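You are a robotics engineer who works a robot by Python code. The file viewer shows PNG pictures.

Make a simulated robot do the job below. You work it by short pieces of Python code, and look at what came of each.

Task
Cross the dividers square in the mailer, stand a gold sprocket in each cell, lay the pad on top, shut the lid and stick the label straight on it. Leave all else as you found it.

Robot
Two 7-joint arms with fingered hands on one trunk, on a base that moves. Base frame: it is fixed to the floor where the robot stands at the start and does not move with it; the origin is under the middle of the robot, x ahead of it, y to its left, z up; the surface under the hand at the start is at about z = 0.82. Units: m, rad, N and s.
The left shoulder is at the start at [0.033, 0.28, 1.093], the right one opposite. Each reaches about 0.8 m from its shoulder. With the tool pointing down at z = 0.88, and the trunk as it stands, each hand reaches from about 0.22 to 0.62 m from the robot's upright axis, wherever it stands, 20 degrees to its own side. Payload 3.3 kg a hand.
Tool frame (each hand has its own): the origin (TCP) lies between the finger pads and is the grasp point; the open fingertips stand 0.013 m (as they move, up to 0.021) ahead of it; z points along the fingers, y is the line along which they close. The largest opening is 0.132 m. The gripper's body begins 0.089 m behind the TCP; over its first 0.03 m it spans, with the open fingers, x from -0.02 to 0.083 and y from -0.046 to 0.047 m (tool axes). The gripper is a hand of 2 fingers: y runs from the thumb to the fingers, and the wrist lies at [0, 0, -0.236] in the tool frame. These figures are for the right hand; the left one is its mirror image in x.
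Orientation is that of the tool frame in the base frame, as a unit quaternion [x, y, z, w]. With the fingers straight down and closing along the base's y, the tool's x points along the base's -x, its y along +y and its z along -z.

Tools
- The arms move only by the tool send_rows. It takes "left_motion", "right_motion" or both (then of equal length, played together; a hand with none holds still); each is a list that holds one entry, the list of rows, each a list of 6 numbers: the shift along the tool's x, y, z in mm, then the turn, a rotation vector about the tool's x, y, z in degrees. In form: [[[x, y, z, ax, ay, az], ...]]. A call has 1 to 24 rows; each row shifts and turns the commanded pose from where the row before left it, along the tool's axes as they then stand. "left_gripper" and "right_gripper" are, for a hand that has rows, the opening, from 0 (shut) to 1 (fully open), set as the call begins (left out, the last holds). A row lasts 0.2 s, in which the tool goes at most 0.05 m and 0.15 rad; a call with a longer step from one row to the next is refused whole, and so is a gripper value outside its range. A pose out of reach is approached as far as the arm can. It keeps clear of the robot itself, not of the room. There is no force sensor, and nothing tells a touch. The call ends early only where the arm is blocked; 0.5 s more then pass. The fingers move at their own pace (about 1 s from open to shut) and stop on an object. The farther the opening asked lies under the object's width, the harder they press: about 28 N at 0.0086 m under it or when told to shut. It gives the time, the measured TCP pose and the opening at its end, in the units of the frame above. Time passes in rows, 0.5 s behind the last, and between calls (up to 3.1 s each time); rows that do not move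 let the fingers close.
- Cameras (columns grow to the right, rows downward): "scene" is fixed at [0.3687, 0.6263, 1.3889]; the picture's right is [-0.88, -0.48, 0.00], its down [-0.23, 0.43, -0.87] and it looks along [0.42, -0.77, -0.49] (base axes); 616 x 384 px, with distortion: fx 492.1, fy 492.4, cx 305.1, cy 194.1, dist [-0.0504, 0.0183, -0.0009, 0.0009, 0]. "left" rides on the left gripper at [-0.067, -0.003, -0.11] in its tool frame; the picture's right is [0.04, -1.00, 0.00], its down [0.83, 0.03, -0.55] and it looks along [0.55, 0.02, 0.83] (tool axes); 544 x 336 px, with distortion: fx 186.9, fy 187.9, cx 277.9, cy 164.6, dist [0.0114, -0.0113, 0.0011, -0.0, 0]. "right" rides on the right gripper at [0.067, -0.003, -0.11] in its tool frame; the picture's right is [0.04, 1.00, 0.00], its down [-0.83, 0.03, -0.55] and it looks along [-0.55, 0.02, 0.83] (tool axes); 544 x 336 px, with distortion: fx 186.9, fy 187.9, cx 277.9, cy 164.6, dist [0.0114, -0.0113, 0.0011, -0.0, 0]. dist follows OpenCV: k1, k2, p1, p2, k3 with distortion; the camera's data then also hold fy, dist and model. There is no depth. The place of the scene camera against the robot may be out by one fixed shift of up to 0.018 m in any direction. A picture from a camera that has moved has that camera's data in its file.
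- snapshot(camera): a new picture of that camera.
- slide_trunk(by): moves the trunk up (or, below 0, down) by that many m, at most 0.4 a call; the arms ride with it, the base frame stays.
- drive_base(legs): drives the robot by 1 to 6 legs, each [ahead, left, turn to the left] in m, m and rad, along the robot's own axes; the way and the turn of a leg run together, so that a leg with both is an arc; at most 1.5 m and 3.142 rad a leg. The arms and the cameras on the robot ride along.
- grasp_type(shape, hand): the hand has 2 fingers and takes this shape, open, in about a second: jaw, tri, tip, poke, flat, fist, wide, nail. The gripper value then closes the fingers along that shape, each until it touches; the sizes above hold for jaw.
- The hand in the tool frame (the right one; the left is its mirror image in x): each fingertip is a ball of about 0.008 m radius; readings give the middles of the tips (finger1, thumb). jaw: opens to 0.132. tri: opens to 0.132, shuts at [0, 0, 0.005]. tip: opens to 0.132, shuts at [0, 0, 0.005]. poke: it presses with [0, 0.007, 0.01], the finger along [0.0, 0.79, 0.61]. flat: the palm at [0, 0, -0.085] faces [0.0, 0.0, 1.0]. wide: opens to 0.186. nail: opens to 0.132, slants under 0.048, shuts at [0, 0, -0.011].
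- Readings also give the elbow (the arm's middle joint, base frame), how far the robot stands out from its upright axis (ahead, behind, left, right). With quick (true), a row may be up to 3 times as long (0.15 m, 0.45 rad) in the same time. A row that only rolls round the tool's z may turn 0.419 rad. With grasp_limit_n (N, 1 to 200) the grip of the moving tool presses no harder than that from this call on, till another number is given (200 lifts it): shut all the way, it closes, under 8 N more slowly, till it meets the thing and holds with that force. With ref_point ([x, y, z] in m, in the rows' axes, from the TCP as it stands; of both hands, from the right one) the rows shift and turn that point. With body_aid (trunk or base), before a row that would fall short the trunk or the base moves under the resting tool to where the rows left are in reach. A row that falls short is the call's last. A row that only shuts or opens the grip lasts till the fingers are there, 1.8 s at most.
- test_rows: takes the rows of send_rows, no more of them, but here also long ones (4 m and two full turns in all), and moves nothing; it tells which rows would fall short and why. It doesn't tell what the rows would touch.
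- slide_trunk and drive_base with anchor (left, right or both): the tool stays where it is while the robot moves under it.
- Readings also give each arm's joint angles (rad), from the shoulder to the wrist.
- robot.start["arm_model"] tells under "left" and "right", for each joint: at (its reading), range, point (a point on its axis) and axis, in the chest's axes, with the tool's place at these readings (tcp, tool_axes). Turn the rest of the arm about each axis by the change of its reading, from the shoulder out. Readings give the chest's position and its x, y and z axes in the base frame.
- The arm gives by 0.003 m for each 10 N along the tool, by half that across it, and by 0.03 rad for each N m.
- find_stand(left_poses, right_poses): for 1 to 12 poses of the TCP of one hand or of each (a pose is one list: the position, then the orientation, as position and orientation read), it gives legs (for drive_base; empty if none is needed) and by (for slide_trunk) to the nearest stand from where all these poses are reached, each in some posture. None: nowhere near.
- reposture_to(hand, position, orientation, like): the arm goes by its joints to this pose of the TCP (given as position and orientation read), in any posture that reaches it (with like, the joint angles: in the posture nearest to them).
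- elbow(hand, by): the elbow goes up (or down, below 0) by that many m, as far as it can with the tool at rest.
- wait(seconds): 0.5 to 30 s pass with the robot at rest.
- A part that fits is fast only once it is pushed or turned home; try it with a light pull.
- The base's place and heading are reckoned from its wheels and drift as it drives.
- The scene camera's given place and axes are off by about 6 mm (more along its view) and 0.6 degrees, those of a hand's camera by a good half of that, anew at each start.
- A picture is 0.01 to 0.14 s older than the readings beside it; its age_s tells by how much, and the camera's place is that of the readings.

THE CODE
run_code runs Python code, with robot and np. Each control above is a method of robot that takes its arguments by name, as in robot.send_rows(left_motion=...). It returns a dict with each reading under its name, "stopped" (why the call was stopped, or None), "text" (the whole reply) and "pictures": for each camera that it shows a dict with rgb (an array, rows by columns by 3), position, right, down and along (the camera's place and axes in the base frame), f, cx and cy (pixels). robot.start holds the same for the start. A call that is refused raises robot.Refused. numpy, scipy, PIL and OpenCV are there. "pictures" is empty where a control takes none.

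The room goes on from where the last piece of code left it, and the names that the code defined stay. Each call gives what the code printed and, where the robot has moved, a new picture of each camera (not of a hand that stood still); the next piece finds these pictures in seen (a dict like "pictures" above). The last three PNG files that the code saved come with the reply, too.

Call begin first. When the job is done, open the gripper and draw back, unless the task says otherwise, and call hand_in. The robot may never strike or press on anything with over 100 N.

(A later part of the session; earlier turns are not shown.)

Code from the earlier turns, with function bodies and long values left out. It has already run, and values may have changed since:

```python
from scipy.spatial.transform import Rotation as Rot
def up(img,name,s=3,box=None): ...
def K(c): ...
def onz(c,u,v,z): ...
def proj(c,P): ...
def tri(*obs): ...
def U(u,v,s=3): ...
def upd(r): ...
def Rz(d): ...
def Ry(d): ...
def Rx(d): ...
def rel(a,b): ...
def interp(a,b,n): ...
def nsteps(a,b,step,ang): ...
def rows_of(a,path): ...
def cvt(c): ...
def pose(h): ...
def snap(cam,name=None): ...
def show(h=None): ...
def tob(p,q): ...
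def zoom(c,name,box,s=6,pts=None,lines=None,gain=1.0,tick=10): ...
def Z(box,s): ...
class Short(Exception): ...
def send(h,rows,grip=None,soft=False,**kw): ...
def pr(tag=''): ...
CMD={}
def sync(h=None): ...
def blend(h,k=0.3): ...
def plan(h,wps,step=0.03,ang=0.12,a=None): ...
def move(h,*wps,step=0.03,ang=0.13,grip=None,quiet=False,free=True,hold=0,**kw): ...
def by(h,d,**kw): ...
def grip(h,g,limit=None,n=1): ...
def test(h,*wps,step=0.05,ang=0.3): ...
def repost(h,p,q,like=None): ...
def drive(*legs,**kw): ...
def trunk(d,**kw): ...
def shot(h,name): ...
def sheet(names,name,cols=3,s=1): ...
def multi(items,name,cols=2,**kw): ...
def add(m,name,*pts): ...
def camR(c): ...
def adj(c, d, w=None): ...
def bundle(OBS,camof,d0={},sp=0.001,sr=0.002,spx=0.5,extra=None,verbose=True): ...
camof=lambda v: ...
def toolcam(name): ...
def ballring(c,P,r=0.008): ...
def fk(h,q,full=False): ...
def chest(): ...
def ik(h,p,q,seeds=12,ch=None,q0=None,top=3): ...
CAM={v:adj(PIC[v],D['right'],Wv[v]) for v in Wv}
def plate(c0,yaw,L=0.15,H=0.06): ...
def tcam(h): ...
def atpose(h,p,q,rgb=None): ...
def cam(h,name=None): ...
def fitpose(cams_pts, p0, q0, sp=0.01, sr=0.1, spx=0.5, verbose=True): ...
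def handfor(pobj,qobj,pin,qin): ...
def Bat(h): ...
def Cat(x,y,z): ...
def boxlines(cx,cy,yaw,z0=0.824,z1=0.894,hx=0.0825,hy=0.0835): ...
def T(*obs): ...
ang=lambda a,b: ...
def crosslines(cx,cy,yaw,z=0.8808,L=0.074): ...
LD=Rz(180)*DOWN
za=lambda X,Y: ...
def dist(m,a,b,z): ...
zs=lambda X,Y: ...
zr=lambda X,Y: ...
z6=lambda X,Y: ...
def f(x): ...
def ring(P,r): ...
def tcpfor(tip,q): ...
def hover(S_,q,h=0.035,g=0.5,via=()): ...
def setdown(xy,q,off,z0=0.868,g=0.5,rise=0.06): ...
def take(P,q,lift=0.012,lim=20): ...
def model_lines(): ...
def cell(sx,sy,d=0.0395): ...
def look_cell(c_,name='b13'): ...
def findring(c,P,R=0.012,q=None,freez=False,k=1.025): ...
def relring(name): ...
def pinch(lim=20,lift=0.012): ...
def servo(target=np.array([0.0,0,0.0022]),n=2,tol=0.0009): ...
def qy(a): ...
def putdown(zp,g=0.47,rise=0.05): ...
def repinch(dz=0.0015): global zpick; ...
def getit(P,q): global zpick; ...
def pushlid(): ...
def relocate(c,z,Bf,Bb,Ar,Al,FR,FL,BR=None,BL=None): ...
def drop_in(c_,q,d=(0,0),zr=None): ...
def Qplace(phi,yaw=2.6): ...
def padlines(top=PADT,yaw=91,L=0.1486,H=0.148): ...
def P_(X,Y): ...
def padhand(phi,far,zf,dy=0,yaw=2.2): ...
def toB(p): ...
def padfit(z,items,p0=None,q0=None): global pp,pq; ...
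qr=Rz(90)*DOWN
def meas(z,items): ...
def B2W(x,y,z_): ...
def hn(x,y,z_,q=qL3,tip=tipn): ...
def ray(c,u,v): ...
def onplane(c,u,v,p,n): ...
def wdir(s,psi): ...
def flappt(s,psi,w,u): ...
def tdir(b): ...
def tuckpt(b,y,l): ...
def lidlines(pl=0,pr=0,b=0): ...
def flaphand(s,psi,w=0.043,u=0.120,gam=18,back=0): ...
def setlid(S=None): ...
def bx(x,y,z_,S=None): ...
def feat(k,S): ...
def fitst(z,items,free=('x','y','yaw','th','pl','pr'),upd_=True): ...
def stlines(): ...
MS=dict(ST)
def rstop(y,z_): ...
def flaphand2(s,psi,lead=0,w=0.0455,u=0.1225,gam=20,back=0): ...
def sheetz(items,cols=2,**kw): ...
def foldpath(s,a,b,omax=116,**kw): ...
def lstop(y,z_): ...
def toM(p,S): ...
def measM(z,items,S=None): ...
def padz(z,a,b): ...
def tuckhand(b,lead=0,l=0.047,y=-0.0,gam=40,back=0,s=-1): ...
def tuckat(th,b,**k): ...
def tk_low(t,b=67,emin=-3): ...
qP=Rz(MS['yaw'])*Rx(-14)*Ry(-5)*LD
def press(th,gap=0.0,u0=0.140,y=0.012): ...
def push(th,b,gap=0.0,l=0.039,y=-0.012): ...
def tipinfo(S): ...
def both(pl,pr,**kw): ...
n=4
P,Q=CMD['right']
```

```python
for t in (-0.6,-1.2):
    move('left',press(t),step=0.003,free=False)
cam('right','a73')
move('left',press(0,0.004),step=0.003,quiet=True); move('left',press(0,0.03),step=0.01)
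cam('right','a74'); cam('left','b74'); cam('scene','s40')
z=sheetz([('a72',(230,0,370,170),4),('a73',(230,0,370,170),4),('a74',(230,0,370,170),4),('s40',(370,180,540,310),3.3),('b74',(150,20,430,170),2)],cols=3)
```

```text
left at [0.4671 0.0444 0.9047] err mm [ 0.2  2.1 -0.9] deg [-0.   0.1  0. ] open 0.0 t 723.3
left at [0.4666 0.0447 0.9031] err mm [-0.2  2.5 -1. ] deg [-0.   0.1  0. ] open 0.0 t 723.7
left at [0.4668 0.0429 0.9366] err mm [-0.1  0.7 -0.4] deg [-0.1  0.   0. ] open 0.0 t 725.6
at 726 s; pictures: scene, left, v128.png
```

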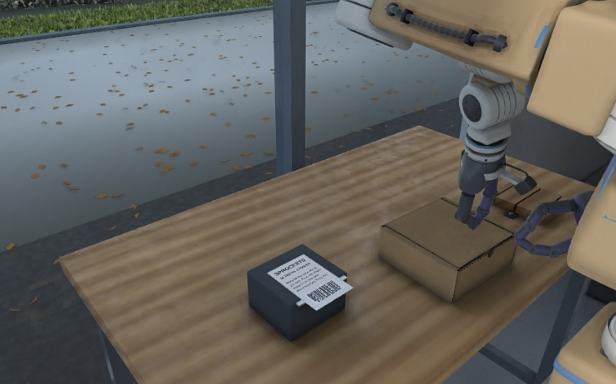

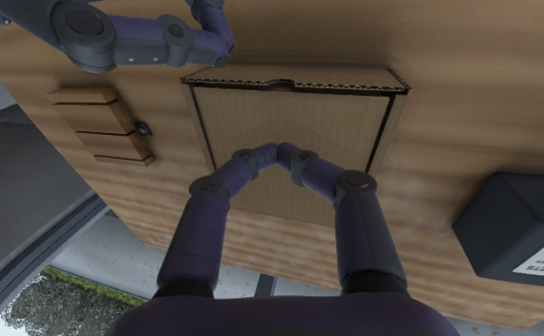

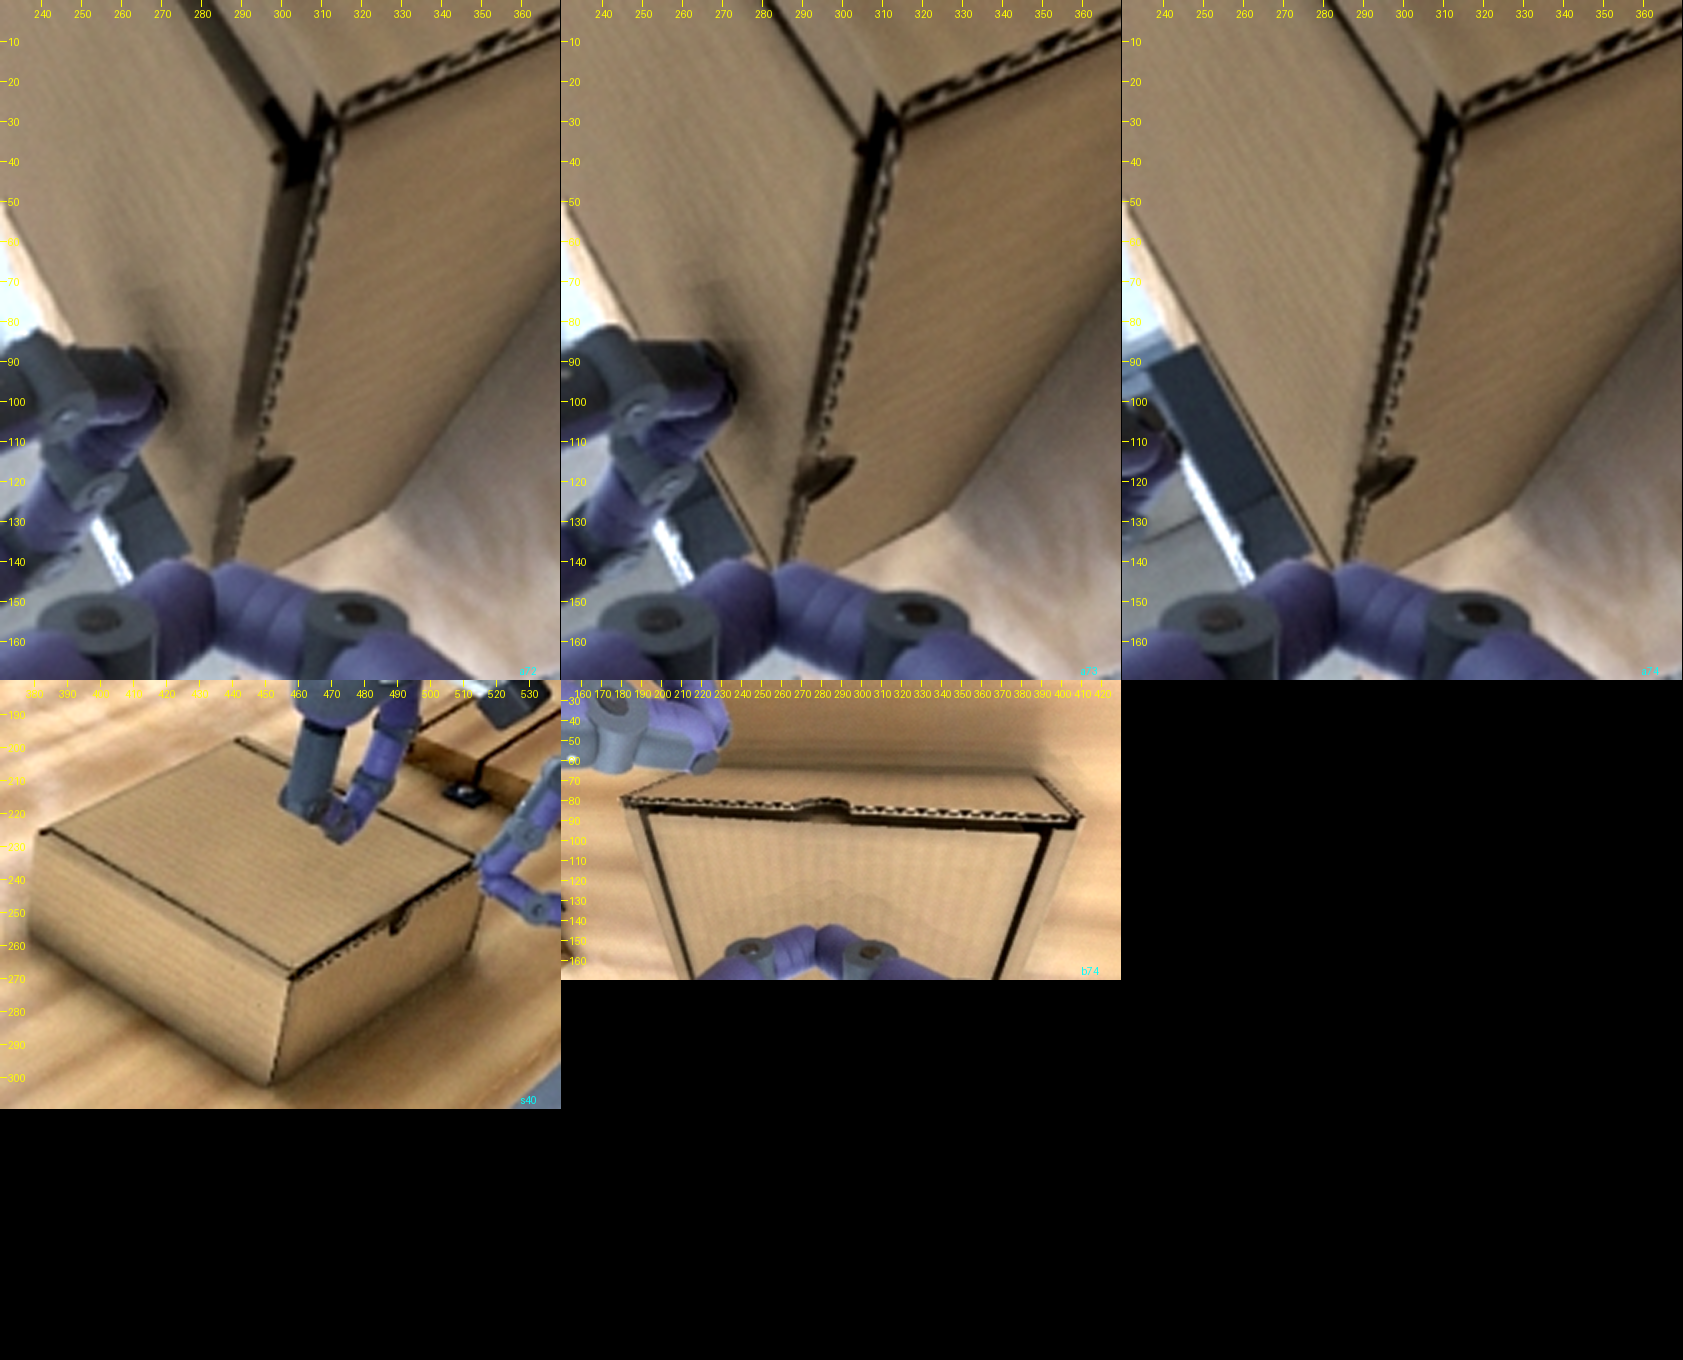

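```python
P,Q=CMD['right']
wr=[(P+[0,-0.03,0.05],Q),(np.array([0.45,-0.08,0.98]),Rot.concatenate([Q,qr]).mean()),(np.array([0.50,-0.15,1.03]),Rx(-10)*qr)]
if test('right',*wr): move('right',*wr,grip=1)
wl=[(np.array([0.47,0.10,1.0]),qP),(np.array([0.55,0.33,0.97]),LD)]
if test('left',*wl): move('left',*wl,grip=1)
cam('left','b75'); cam('scene','s41')
z=sheetz([('b75',(160,20,400,230),4),('s41',(235,230,375,350),6.5)])
```

```text
right hand would fall short: row 3, 4, 5, 6, 7, 8 (row 3: joint 4 at its end (1 is at the shoulder); short by 0.016 m and 0.14 rad; another posture of the arm reaches the last pose; with body_aid the robot looks for a place from which the rows are in reach)
every row is in reach
left at [0.5534 0.3323 0.9685] err mm [ 3.4  2.3 -1.5] deg [ 0.  -0.1 -0.1] open 0.1318 t 729.1
at 729 s; pictures: scene, left, v129.png
```

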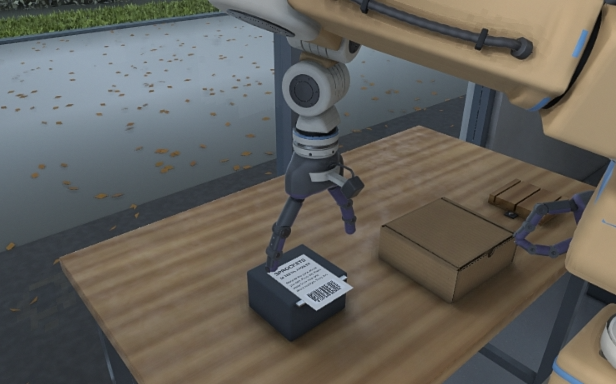

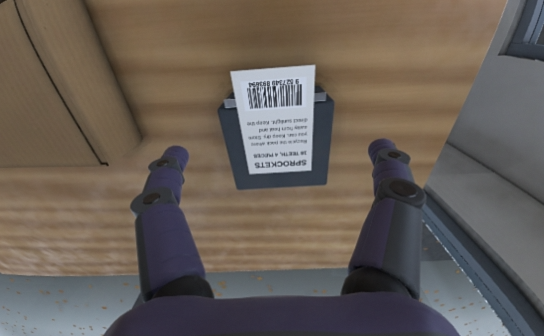

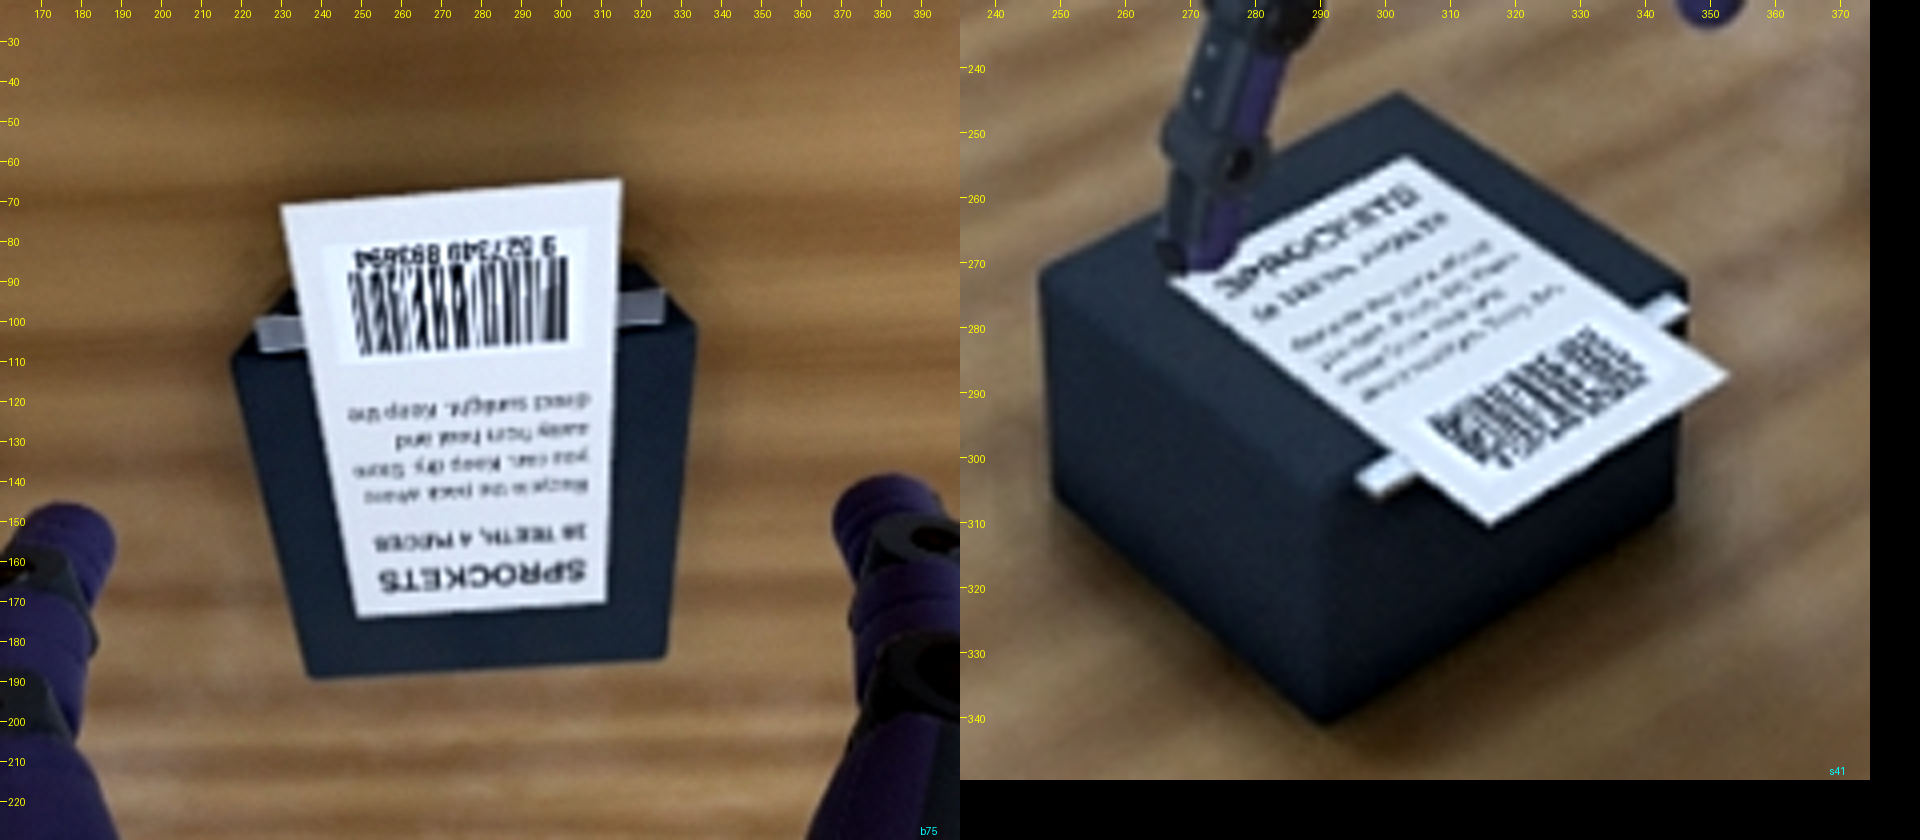

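```python
LB={}
for k,a,b in [('FR',(280,205),(1729,375)),('FL',(622,179),(1490,527)),('BR',(357,617),(1407,156)),('BL',(606,602),(1167,283)),('barR',(255,318),(1690,308)),('barL',(664,290),(1376,497))]:
    p=T(z(*a),z(*b)); p=p[0] if isinstance(p,tuple) else p; LB[k]=p; print(k,p,onz(CAM['b75'],*z(*a)[1:],0.8955))
print(np.linalg.norm(LB['FR']-LB['FL']),np.linalg.norm(LB['FR']-LB['BR']),ang(LB['FR'],LB['BR']),ang(LB['FL'],LB['BL']))
def Qlab(phi,yaw,side=45): return Rz(yaw)*Ry(-(90-phi))*Rx(-side)*Rz(-90)*LD
print(Qlab(0,0).as_matrix().round(2))
lf=(LB['FR']+LB['FL'])/2; lyaw=(ang(LB['FR'],LB['BR'])+ang(LB['FL'],LB['BL']))/2
for side in (45,35,55):
    qk=Qlab(0,lyaw,side); pk=lf+Rz(lyaw).apply([0.008,0,0])-qk.apply([0,0,0.0045])
    wl=[(np.array([0.50,0.36,1.0]),Rot.concatenate([LD,qk]).mean()),(pk+[-0.04,0.02,0.05],qk),(pk+[-0.035,0.01,0],qk)]
    ok=test('left',*wl,(pk,qk),(pk+[-0.02,0,0.06],qk),(bx(-0.055,0,0.96),Qlab(15,MS['yaw'],side)),(bx(-0.055,0,0.915),Qlab(15,MS['yaw'],side)),(bx(-0.10,0,0.92),Qlab(15,MS['yaw'],side)))
    print(side,ok)
```

```text
FR [0.506  0.2916 0.8948] [0.505  0.2908 0.8955]
FL [0.5032 0.3684 0.8939] [0.5024 0.3676 0.8955]
BR [0.6222 0.2942 0.8936] [0.6202 0.2945 0.8955]
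BL [0.6196 0.3723 0.8929] [0.6173 0.3716 0.8955]
barR [0.5306 0.2807 0.8939] [0.5294 0.2804 0.8955]
barL [0.5277 0.3807 0.8925] [0.5262 0.3795 0.8955]
0.07677105816032853 0.11626556269911516 1.2817255039941793 1.9267520313991762
[[-0.71 -0.    0.71]
 [-0.71 -0.   -0.71]
 [ 0.   -1.   -0.  ]]
left hand would fall short: row 4, 5, 6, 7, 8, 9, 10, 11, 12, 13, 14, 15, 16, 17, 18, 19, 20, 21, 22, 23 (row 4: joint 3, 4 at its end (1 is at the shoulder); short by 0.015 m and 0.262 rad; another posture of the arm reaches the last pose; with body_aid the robot looks for a place from which the rows are in reach)
45 False
left hand would fall short: row 4, 5, 6, 7, 8, 9, 10, 11, 12, 13, 14, 15, 16, 17, 18, 19, 20, 21, 22, 23 (row 4: joint 3, 4 at its end (1 is at the shoulder); short by 0.014 m and 0.244 rad; another posture of the arm reaches the last pose; with body_aid the robot looks for a place from which the rows are in reach)
35 False
left hand would fall short: row 4, 5, 6, 7, 8, 9, 10, 11, 12 (row 4: joint 3, 4 at its end (1 is at the shoulder); short by 0.016 m and 0.314 rad; another posture of the arm reaches the last pose; with body_aid the robot looks for a place from which the rows are in reach)
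55 False
at 729 s; pictures: scene
```

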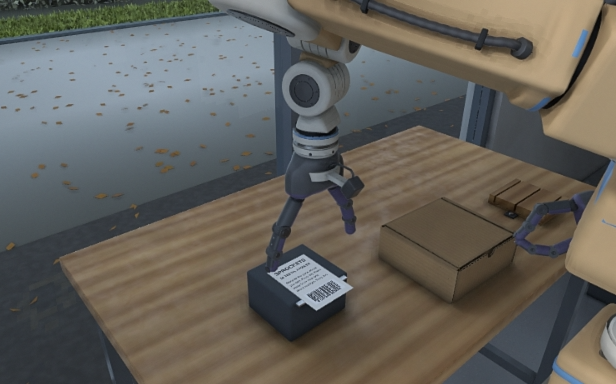

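```python
drive([-0.09,0,0])
for side in (45,35,55):
    qk=Qlab(0,lyaw,side); pk=lf+Rz(lyaw).apply([0.008,0,0])-qk.apply([0,0,0.0045])
    wl=[(np.array([0.49,0.38,0.97]),Rot.concatenate([LD,qk]).mean()),(pk+[-0.035,0.02,0.03],qk),(pk+[-0.035,0.01,0],qk)]
    ok=test('left',*wl,(pk,qk),(pk+[-0.02,0,0.06],qk),(bx(-0.055,0,0.96),Qlab(15,MS['yaw'],side)),(bx(-0.055,0,0.915),Qlab(15,MS['yaw'],side)),(bx(-0.10,0,0.92),Qlab(15,MS['yaw'],side)))
    print(side,ok)
P,Q=CMD['right']
wr=[(P+[0.05,-0.03,0.05],Q),(np.array([0.45,-0.10,0.98]),Rot.concatenate([Q,qr]).mean()),(np.array([0.50,-0.15,1.03]),Rx(-10)*qr)]
print(test('right',*wr))
```

```text
left p [0.4617 0.3336 0.9691] z [ 0.004  0.001 -1.   ] y [ 0.    -1.    -0.001] open 0.1318 q [ 1.92  0.63 -2.14  1.83 -1.15  0.17  1.16] elb [0.34 0.48 1.35]
right p [0.3065 0.0033 0.9197] z [ 0.63   0.692 -0.352] y [-0.499  0.014 -0.867] open 0.0 q [-0.18  0.71 -1.22  2.25  0.44 -0.33 -2.69] elb [ 0.06 -0.4   1.04]
 chest [0.0766 0.0473 1.2801] base [0.0871, 0.0175, -0.382] trunk [-0.562, 0.199]
every row is in reach
45 True
every row is in reach
35 True
every row is in reach
55 True
every row is in reach
True
at 731 s; pictures: scene, right, left
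```

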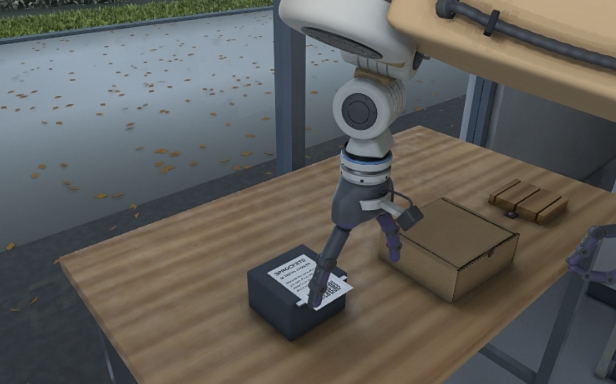

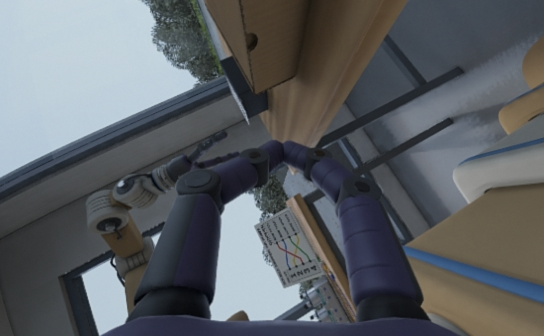

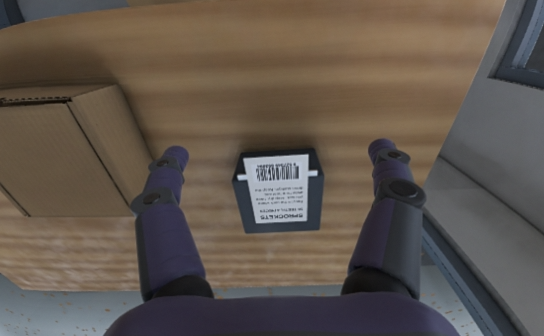

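```python
cam('left','b76')
move('right',*wr,grip=1)
grip('left',0.3)
side=45; qk=Qlab(0,lyaw,side); pk=lf+Rz(lyaw).apply([0.008,0,0])-qk.apply([0,0,0.0045])
wl=[(np.array([0.475,0.37,0.97]),Rot.concatenate([LD,qk]).mean()),(pk+[-0.035,0.02,0.03],qk),(pk+[-0.03,0.015,0],qk)]
if test('left',*wl):
    move('left',*wl); show('left')
    cam('left','b77'); cam('scene','s42')
    lab=[[LB[k] for k in ('FR','FL','BL','BR','FR')]]
    z=sheetz([(CAM['b76'],(210,130,350,250),6),(CAM['b77'],(180,0,380,190),4.5),(CAM['s42'],(235,230,395,370),5.5)],lines=lab)
```

```text
right at [ 0.5001 -0.1483  1.0304] err mm [0.1 1.7 0.4] deg [-0.1  0.   0. ] open 0.1305 t 734.3
left open 0.0402 tips [[0.0004, 0.0267, 0.0048], [0.0007, -0.0284, 0.0041]]
every row is in reach
left at [0.478  0.3475 0.8953] err mm [-1.3 -0.9  1. ] deg [-0.2 -0.  -0.3] open 0.0402 t 742.1
left p [0.478  0.3475 0.8953] z [ 0.723 -0.691  0.002] y [ 0.    -0.003 -1.   ] open 0.0402 q [ 0.48  0.89 -1.83  1.11  1.21  0.54 -1.75] elb [0.18 0.53 1.1 ]
 chest [0.0793 0.0492 1.2799] base [0.0874, 0.0174, -0.382] trunk [-0.562, 0.199]
at 742 s; pictures: scene, right, left, v130.png
```

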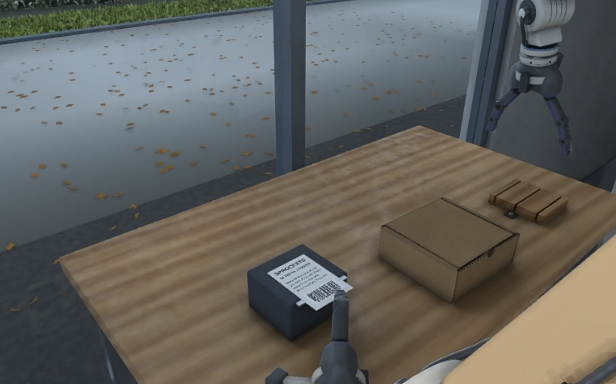

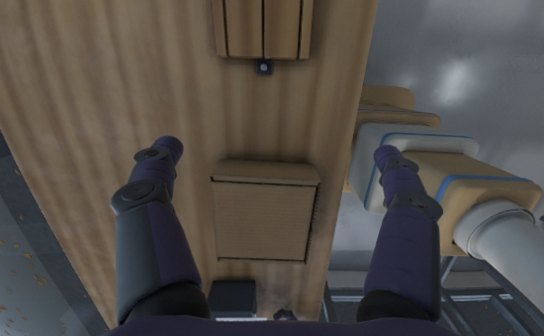

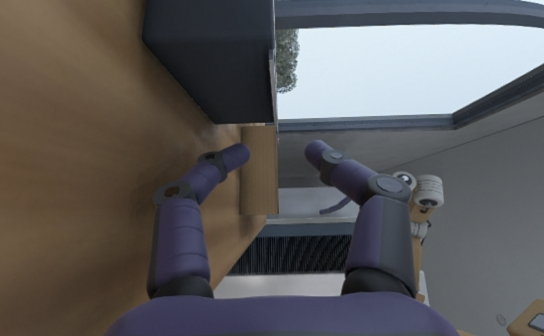

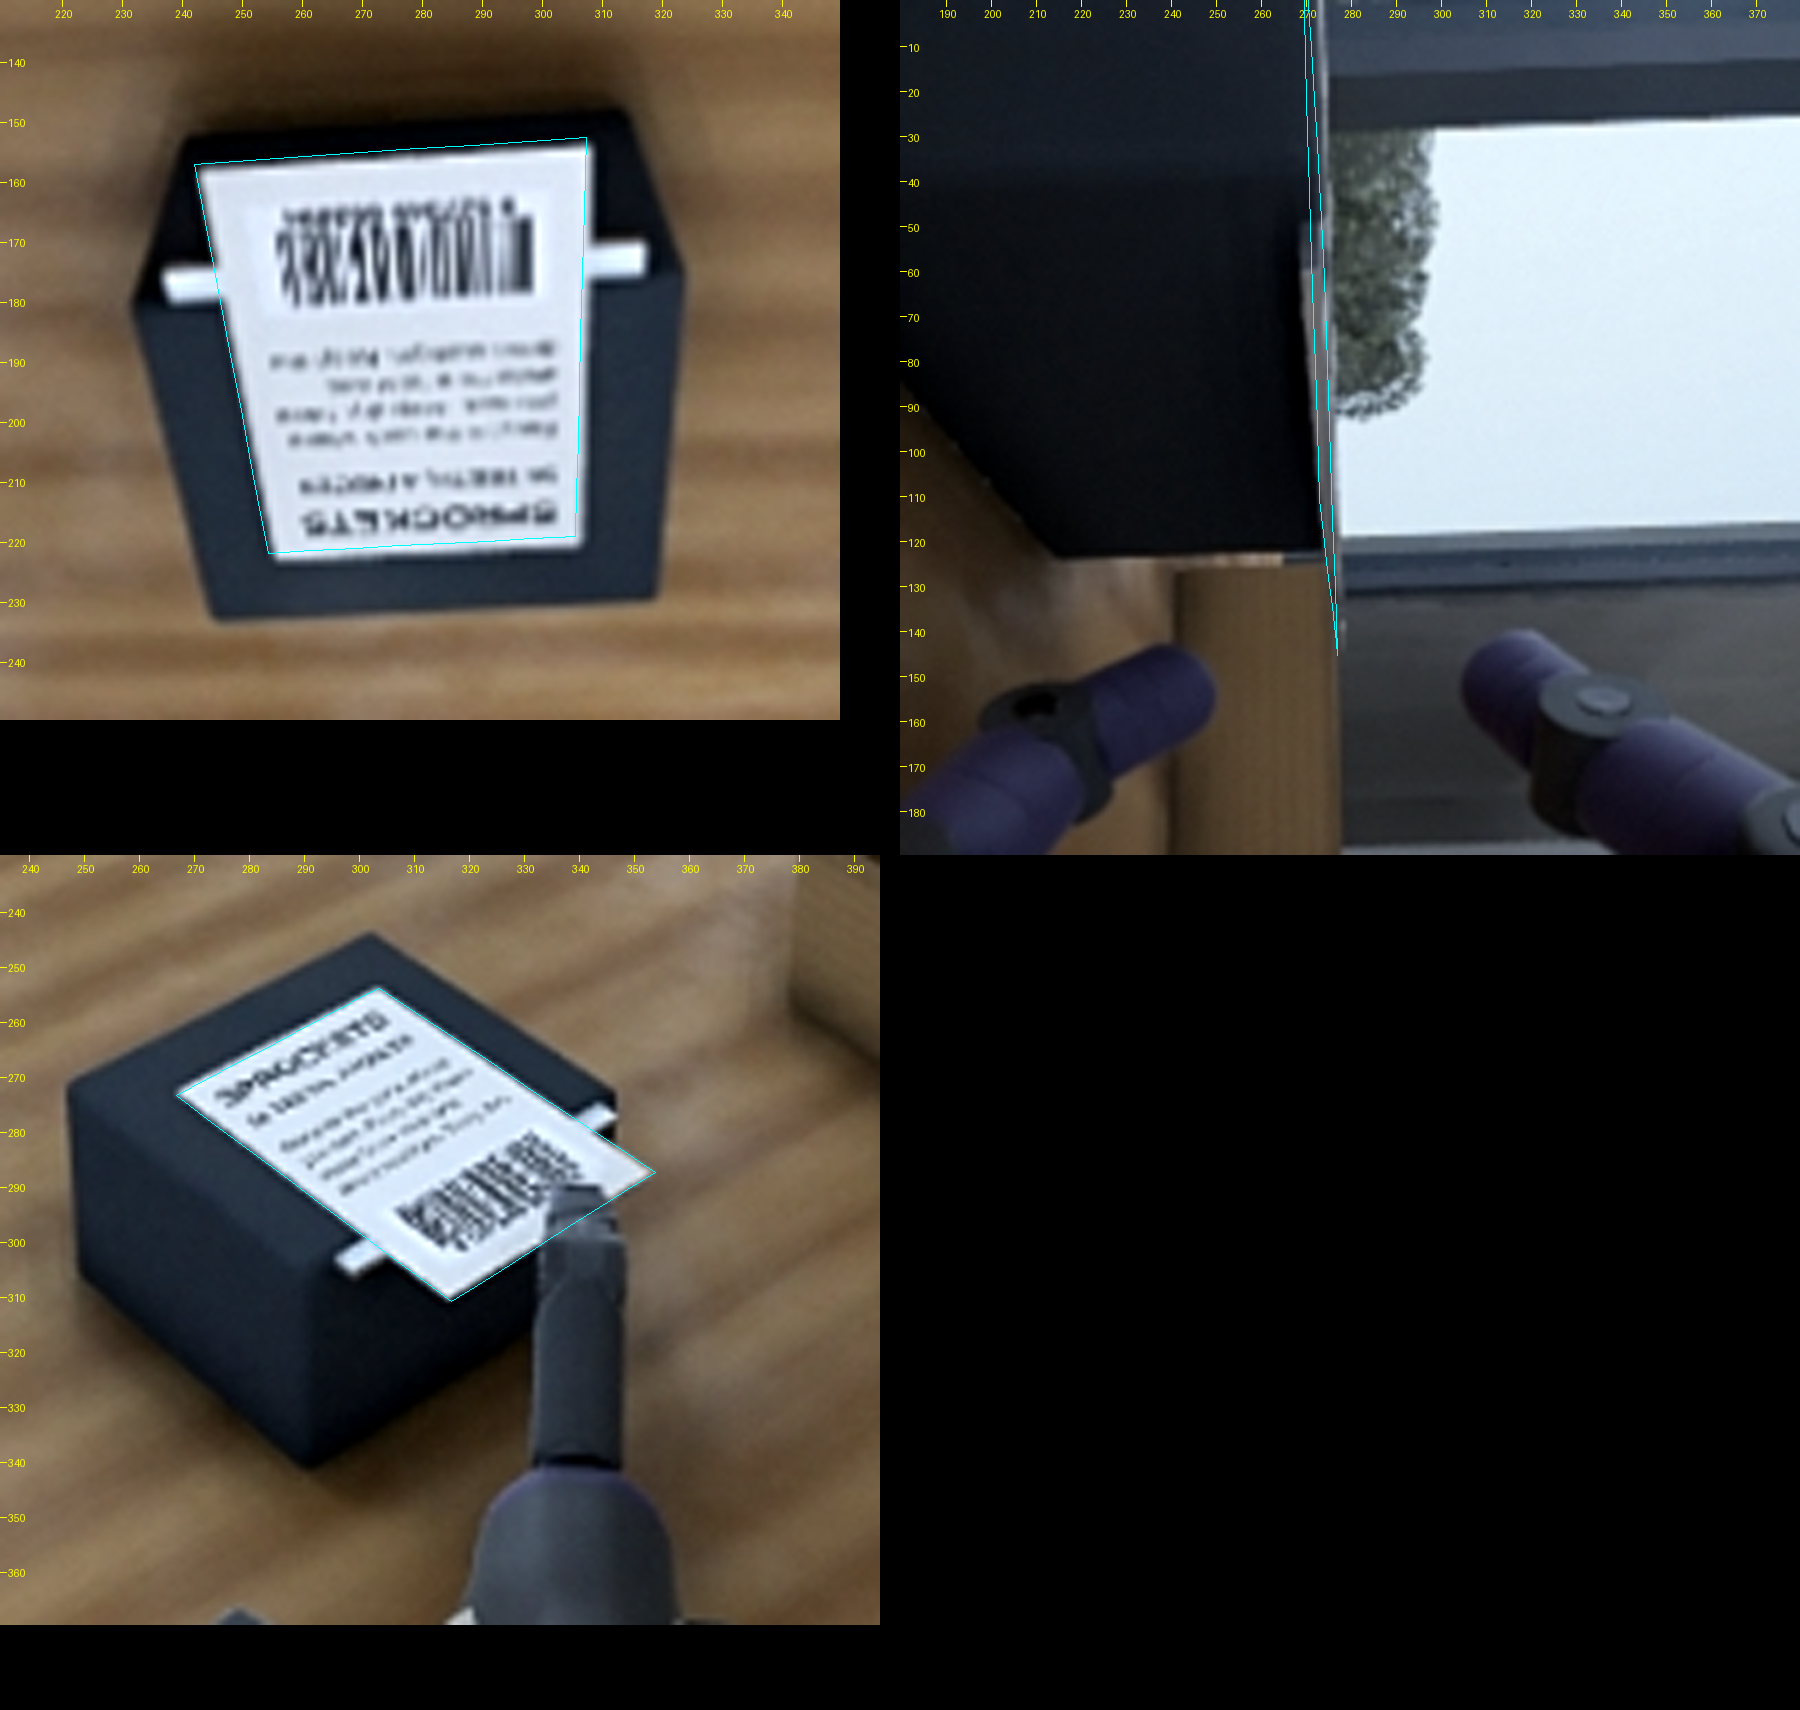

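```python
pk2=pk+[0.0015,0.0007,0.001]
move('left',(pk2+[-0.012,0.006,0],qk),(pk2,qk),step=0.008,grip=0.15)
cam('left','b78')
grip('left',0,limit=25,n=2)
cam('left','b79'); cam('scene','s43')
d=Rz(lyaw).apply([-1,0,0])
move('left',(pk2+d*0.015+[0,0,0.004],qk),step=0.003,free=False)
cam('left','b80'); cam('scene','s44')
z=sheetz([('b79',(200,0,360,190),4.5),('b80',(200,0,360,190),4.5),('s43',(235,230,395,370),5.5),('s44',(235,230,395,370),5.5)])
```

```text
left at [0.5086 0.3346 0.8959] err mm [-2.2  0.6  0.6] deg [-0.   0.2 -0.1] open 0.02 t 743.6
left open 0.0001 tips [[0.0004, 0.0056, 0.004], [-0.0002, -0.0058, 0.0027]]
left at [0.4965 0.3334 0.8997] err mm [ 0.7 -0.2  0.4] deg [-0.   0.2  0.1] open 0.0001 t 746.6
at 747 s; pictures: scene, left, v131.png
```

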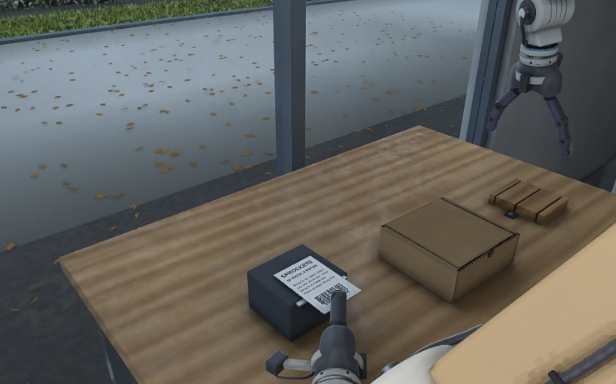

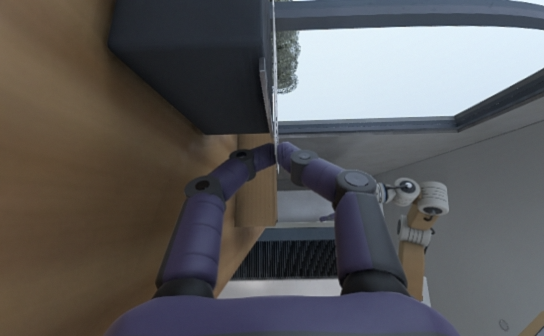

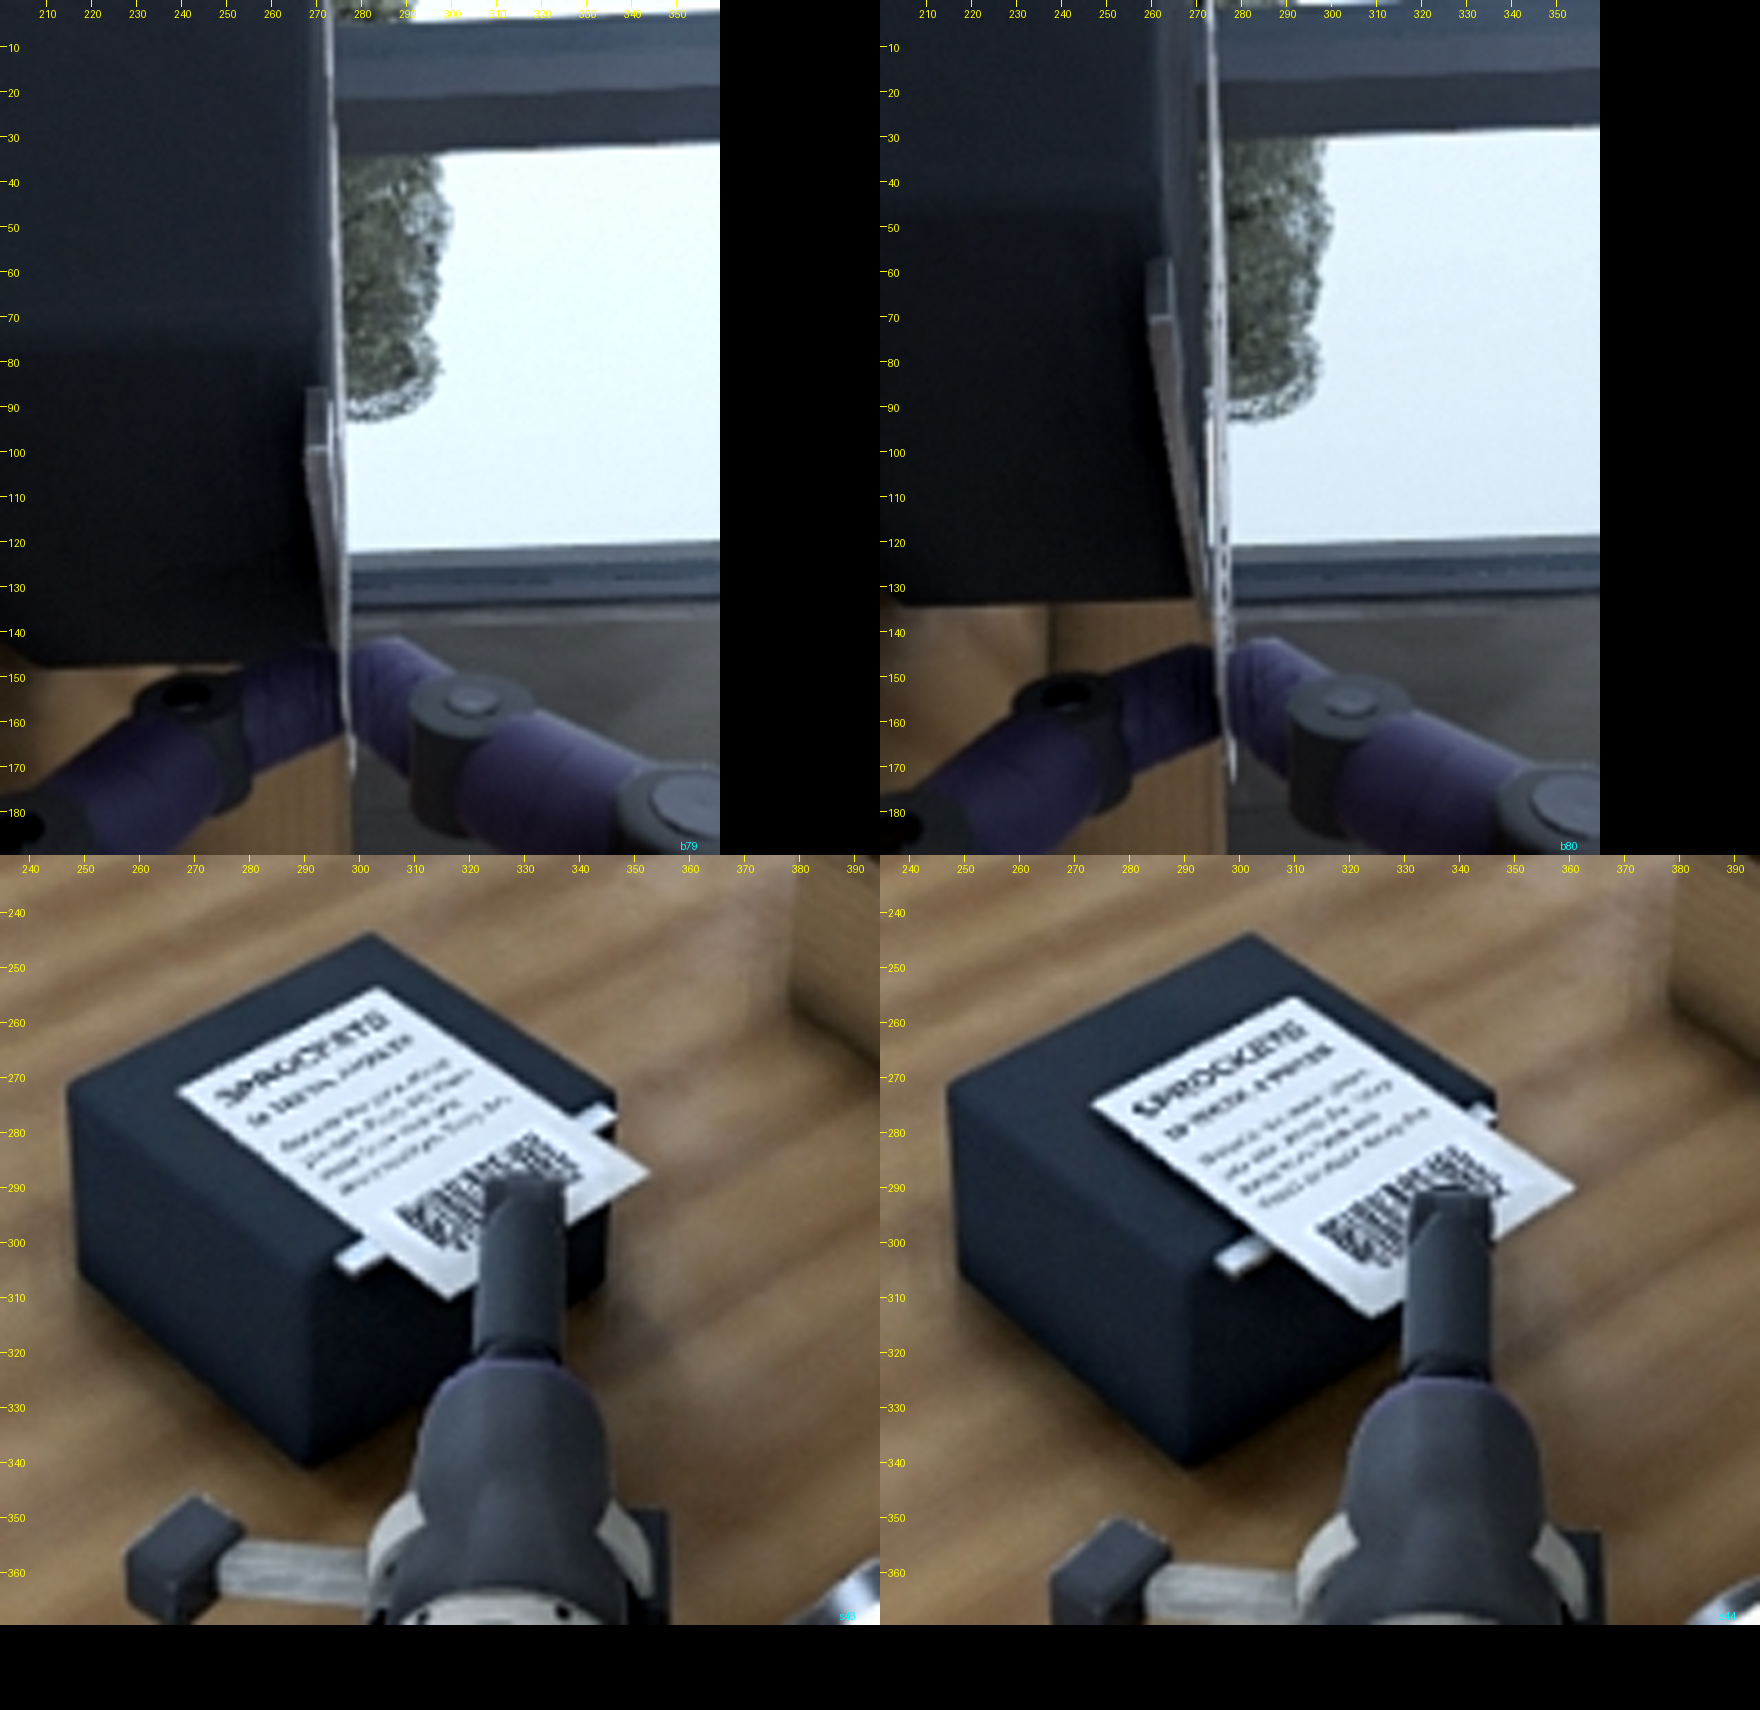

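```python
LL,LW=0.116,0.077
lc=(LB['FR']+LB['FL']+LB['BR']+LB['BL'])/4+[0.0015,0.0007,0]; lc[2]=pk2[2]
LPIN=qk.inv().apply(lc-pk2); LQIN=qk.inv()*Rz(lyaw)
def labhand(phi,far,zf,dy=0,dyaw=0):
    q=Rz(MS['yaw']+dyaw)*Ry(phi)
    return handfor(bx(far,dy,zf)-q.apply([LL/2,0,0]),q,LPIN,LQIN)
def labmodel():
    P,Q=CMD['left']; p=P+Q.apply(LPIN); q=Q*LQIN
    return [[p+q.apply([a*LL/2,b*LW/2,0]) for a,b in ((-1,-1),(1,-1),(1,1),(-1,1),(-1,-1))]]
MS.update(th=0,b=90,yaw=-1.1,x=0.518,y=0.036); setlid()
wl=[(pk2+d*0.03+[0,0,0.06],qk),labhand(22,0.061,0.94),labhand(22,0.061,0.905)]
wr=[(np.array([0.55,-0.02,1.0]),Rx(-8)*qr)]
if test('left',*wl,labhand(22,0.061,0.89),labhand(22,0.02,0.895)) and test('right',*wr):
    move('left',*wl,step=0.02); move('right',*wr)
    cam('left','b81'); cam('right','a75'); cam('scene','s45'); show('left')
    z=sheetz([('a75',(180,90,420,290),3.8),('s45',(370,170,540,310),5.3),('b81',(180,0,380,190),4)])
```

```text
every row is in reach
right hand would fall short: row 3 (row 3: the arm would meet the robot's body; short by 0.036 m and 0.017 rad; no clear posture reaches the last pose from here; it does with the base 0.1 m ahead and 0.0 to the left; it does with the tool turned by [-0.087, -0.244, 0.035] rad about the base axes; with body_aid the robot looks for a place from which the rows are in reach)
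at 747 s; pictures: scene
```

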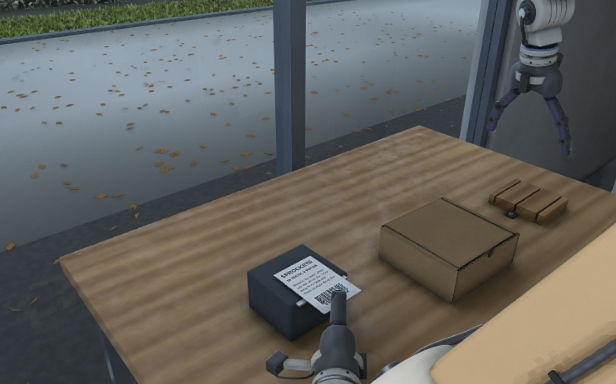

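```python
qH=Rz(MS['yaw'])*Ry(-10)*Rx(16)*qr
wr=[(np.array([0.54,-0.04,0.99]),Ry(-8)*Rx(5)*qr)]
ok=test('right',*wr,(bx(0.06,0,0.93),qH),(bx(0.06,0,0.895),qH))
if ok:
    move('left',*wl,step=0.02); move('right',*wr)
    cam('left','b81'); cam('right','a75'); cam('scene','s45'); show('left')
    z=sheetz([('a75',(180,50,420,250),3.8),('s45',(370,170,540,310),5.3),('b81',(180,0,380,190),4)])
```

```text
every row is in reach
left at [0.4766 0.0402 0.9474] err mm [0.8 0.2 0.7] deg [-0.2  0.   0.3] open 0.0001 t 750.9
right at [ 0.5421 -0.0408  0.99  ] err mm [ 2.1 -0.8  0. ] deg [-0.2 -0.1  0.1] open 0.1305 t 752.4
left p [0.4765 0.0403 0.9477] z [ 0.645 -0.717 -0.264] y [-0.376  0.003 -0.927] open 0.0001 q [ 0.87  0.54 -1.94  1.9   0.66 -0.48 -2.06] elb [0.29 0.45 1.1 ]
 chest [0.0794 0.0476 1.2778] base [0.0874, 0.0173, -0.382] trunk [-0.562, 0.199]
at 752 s; pictures: scene, right, left, v132.png
```

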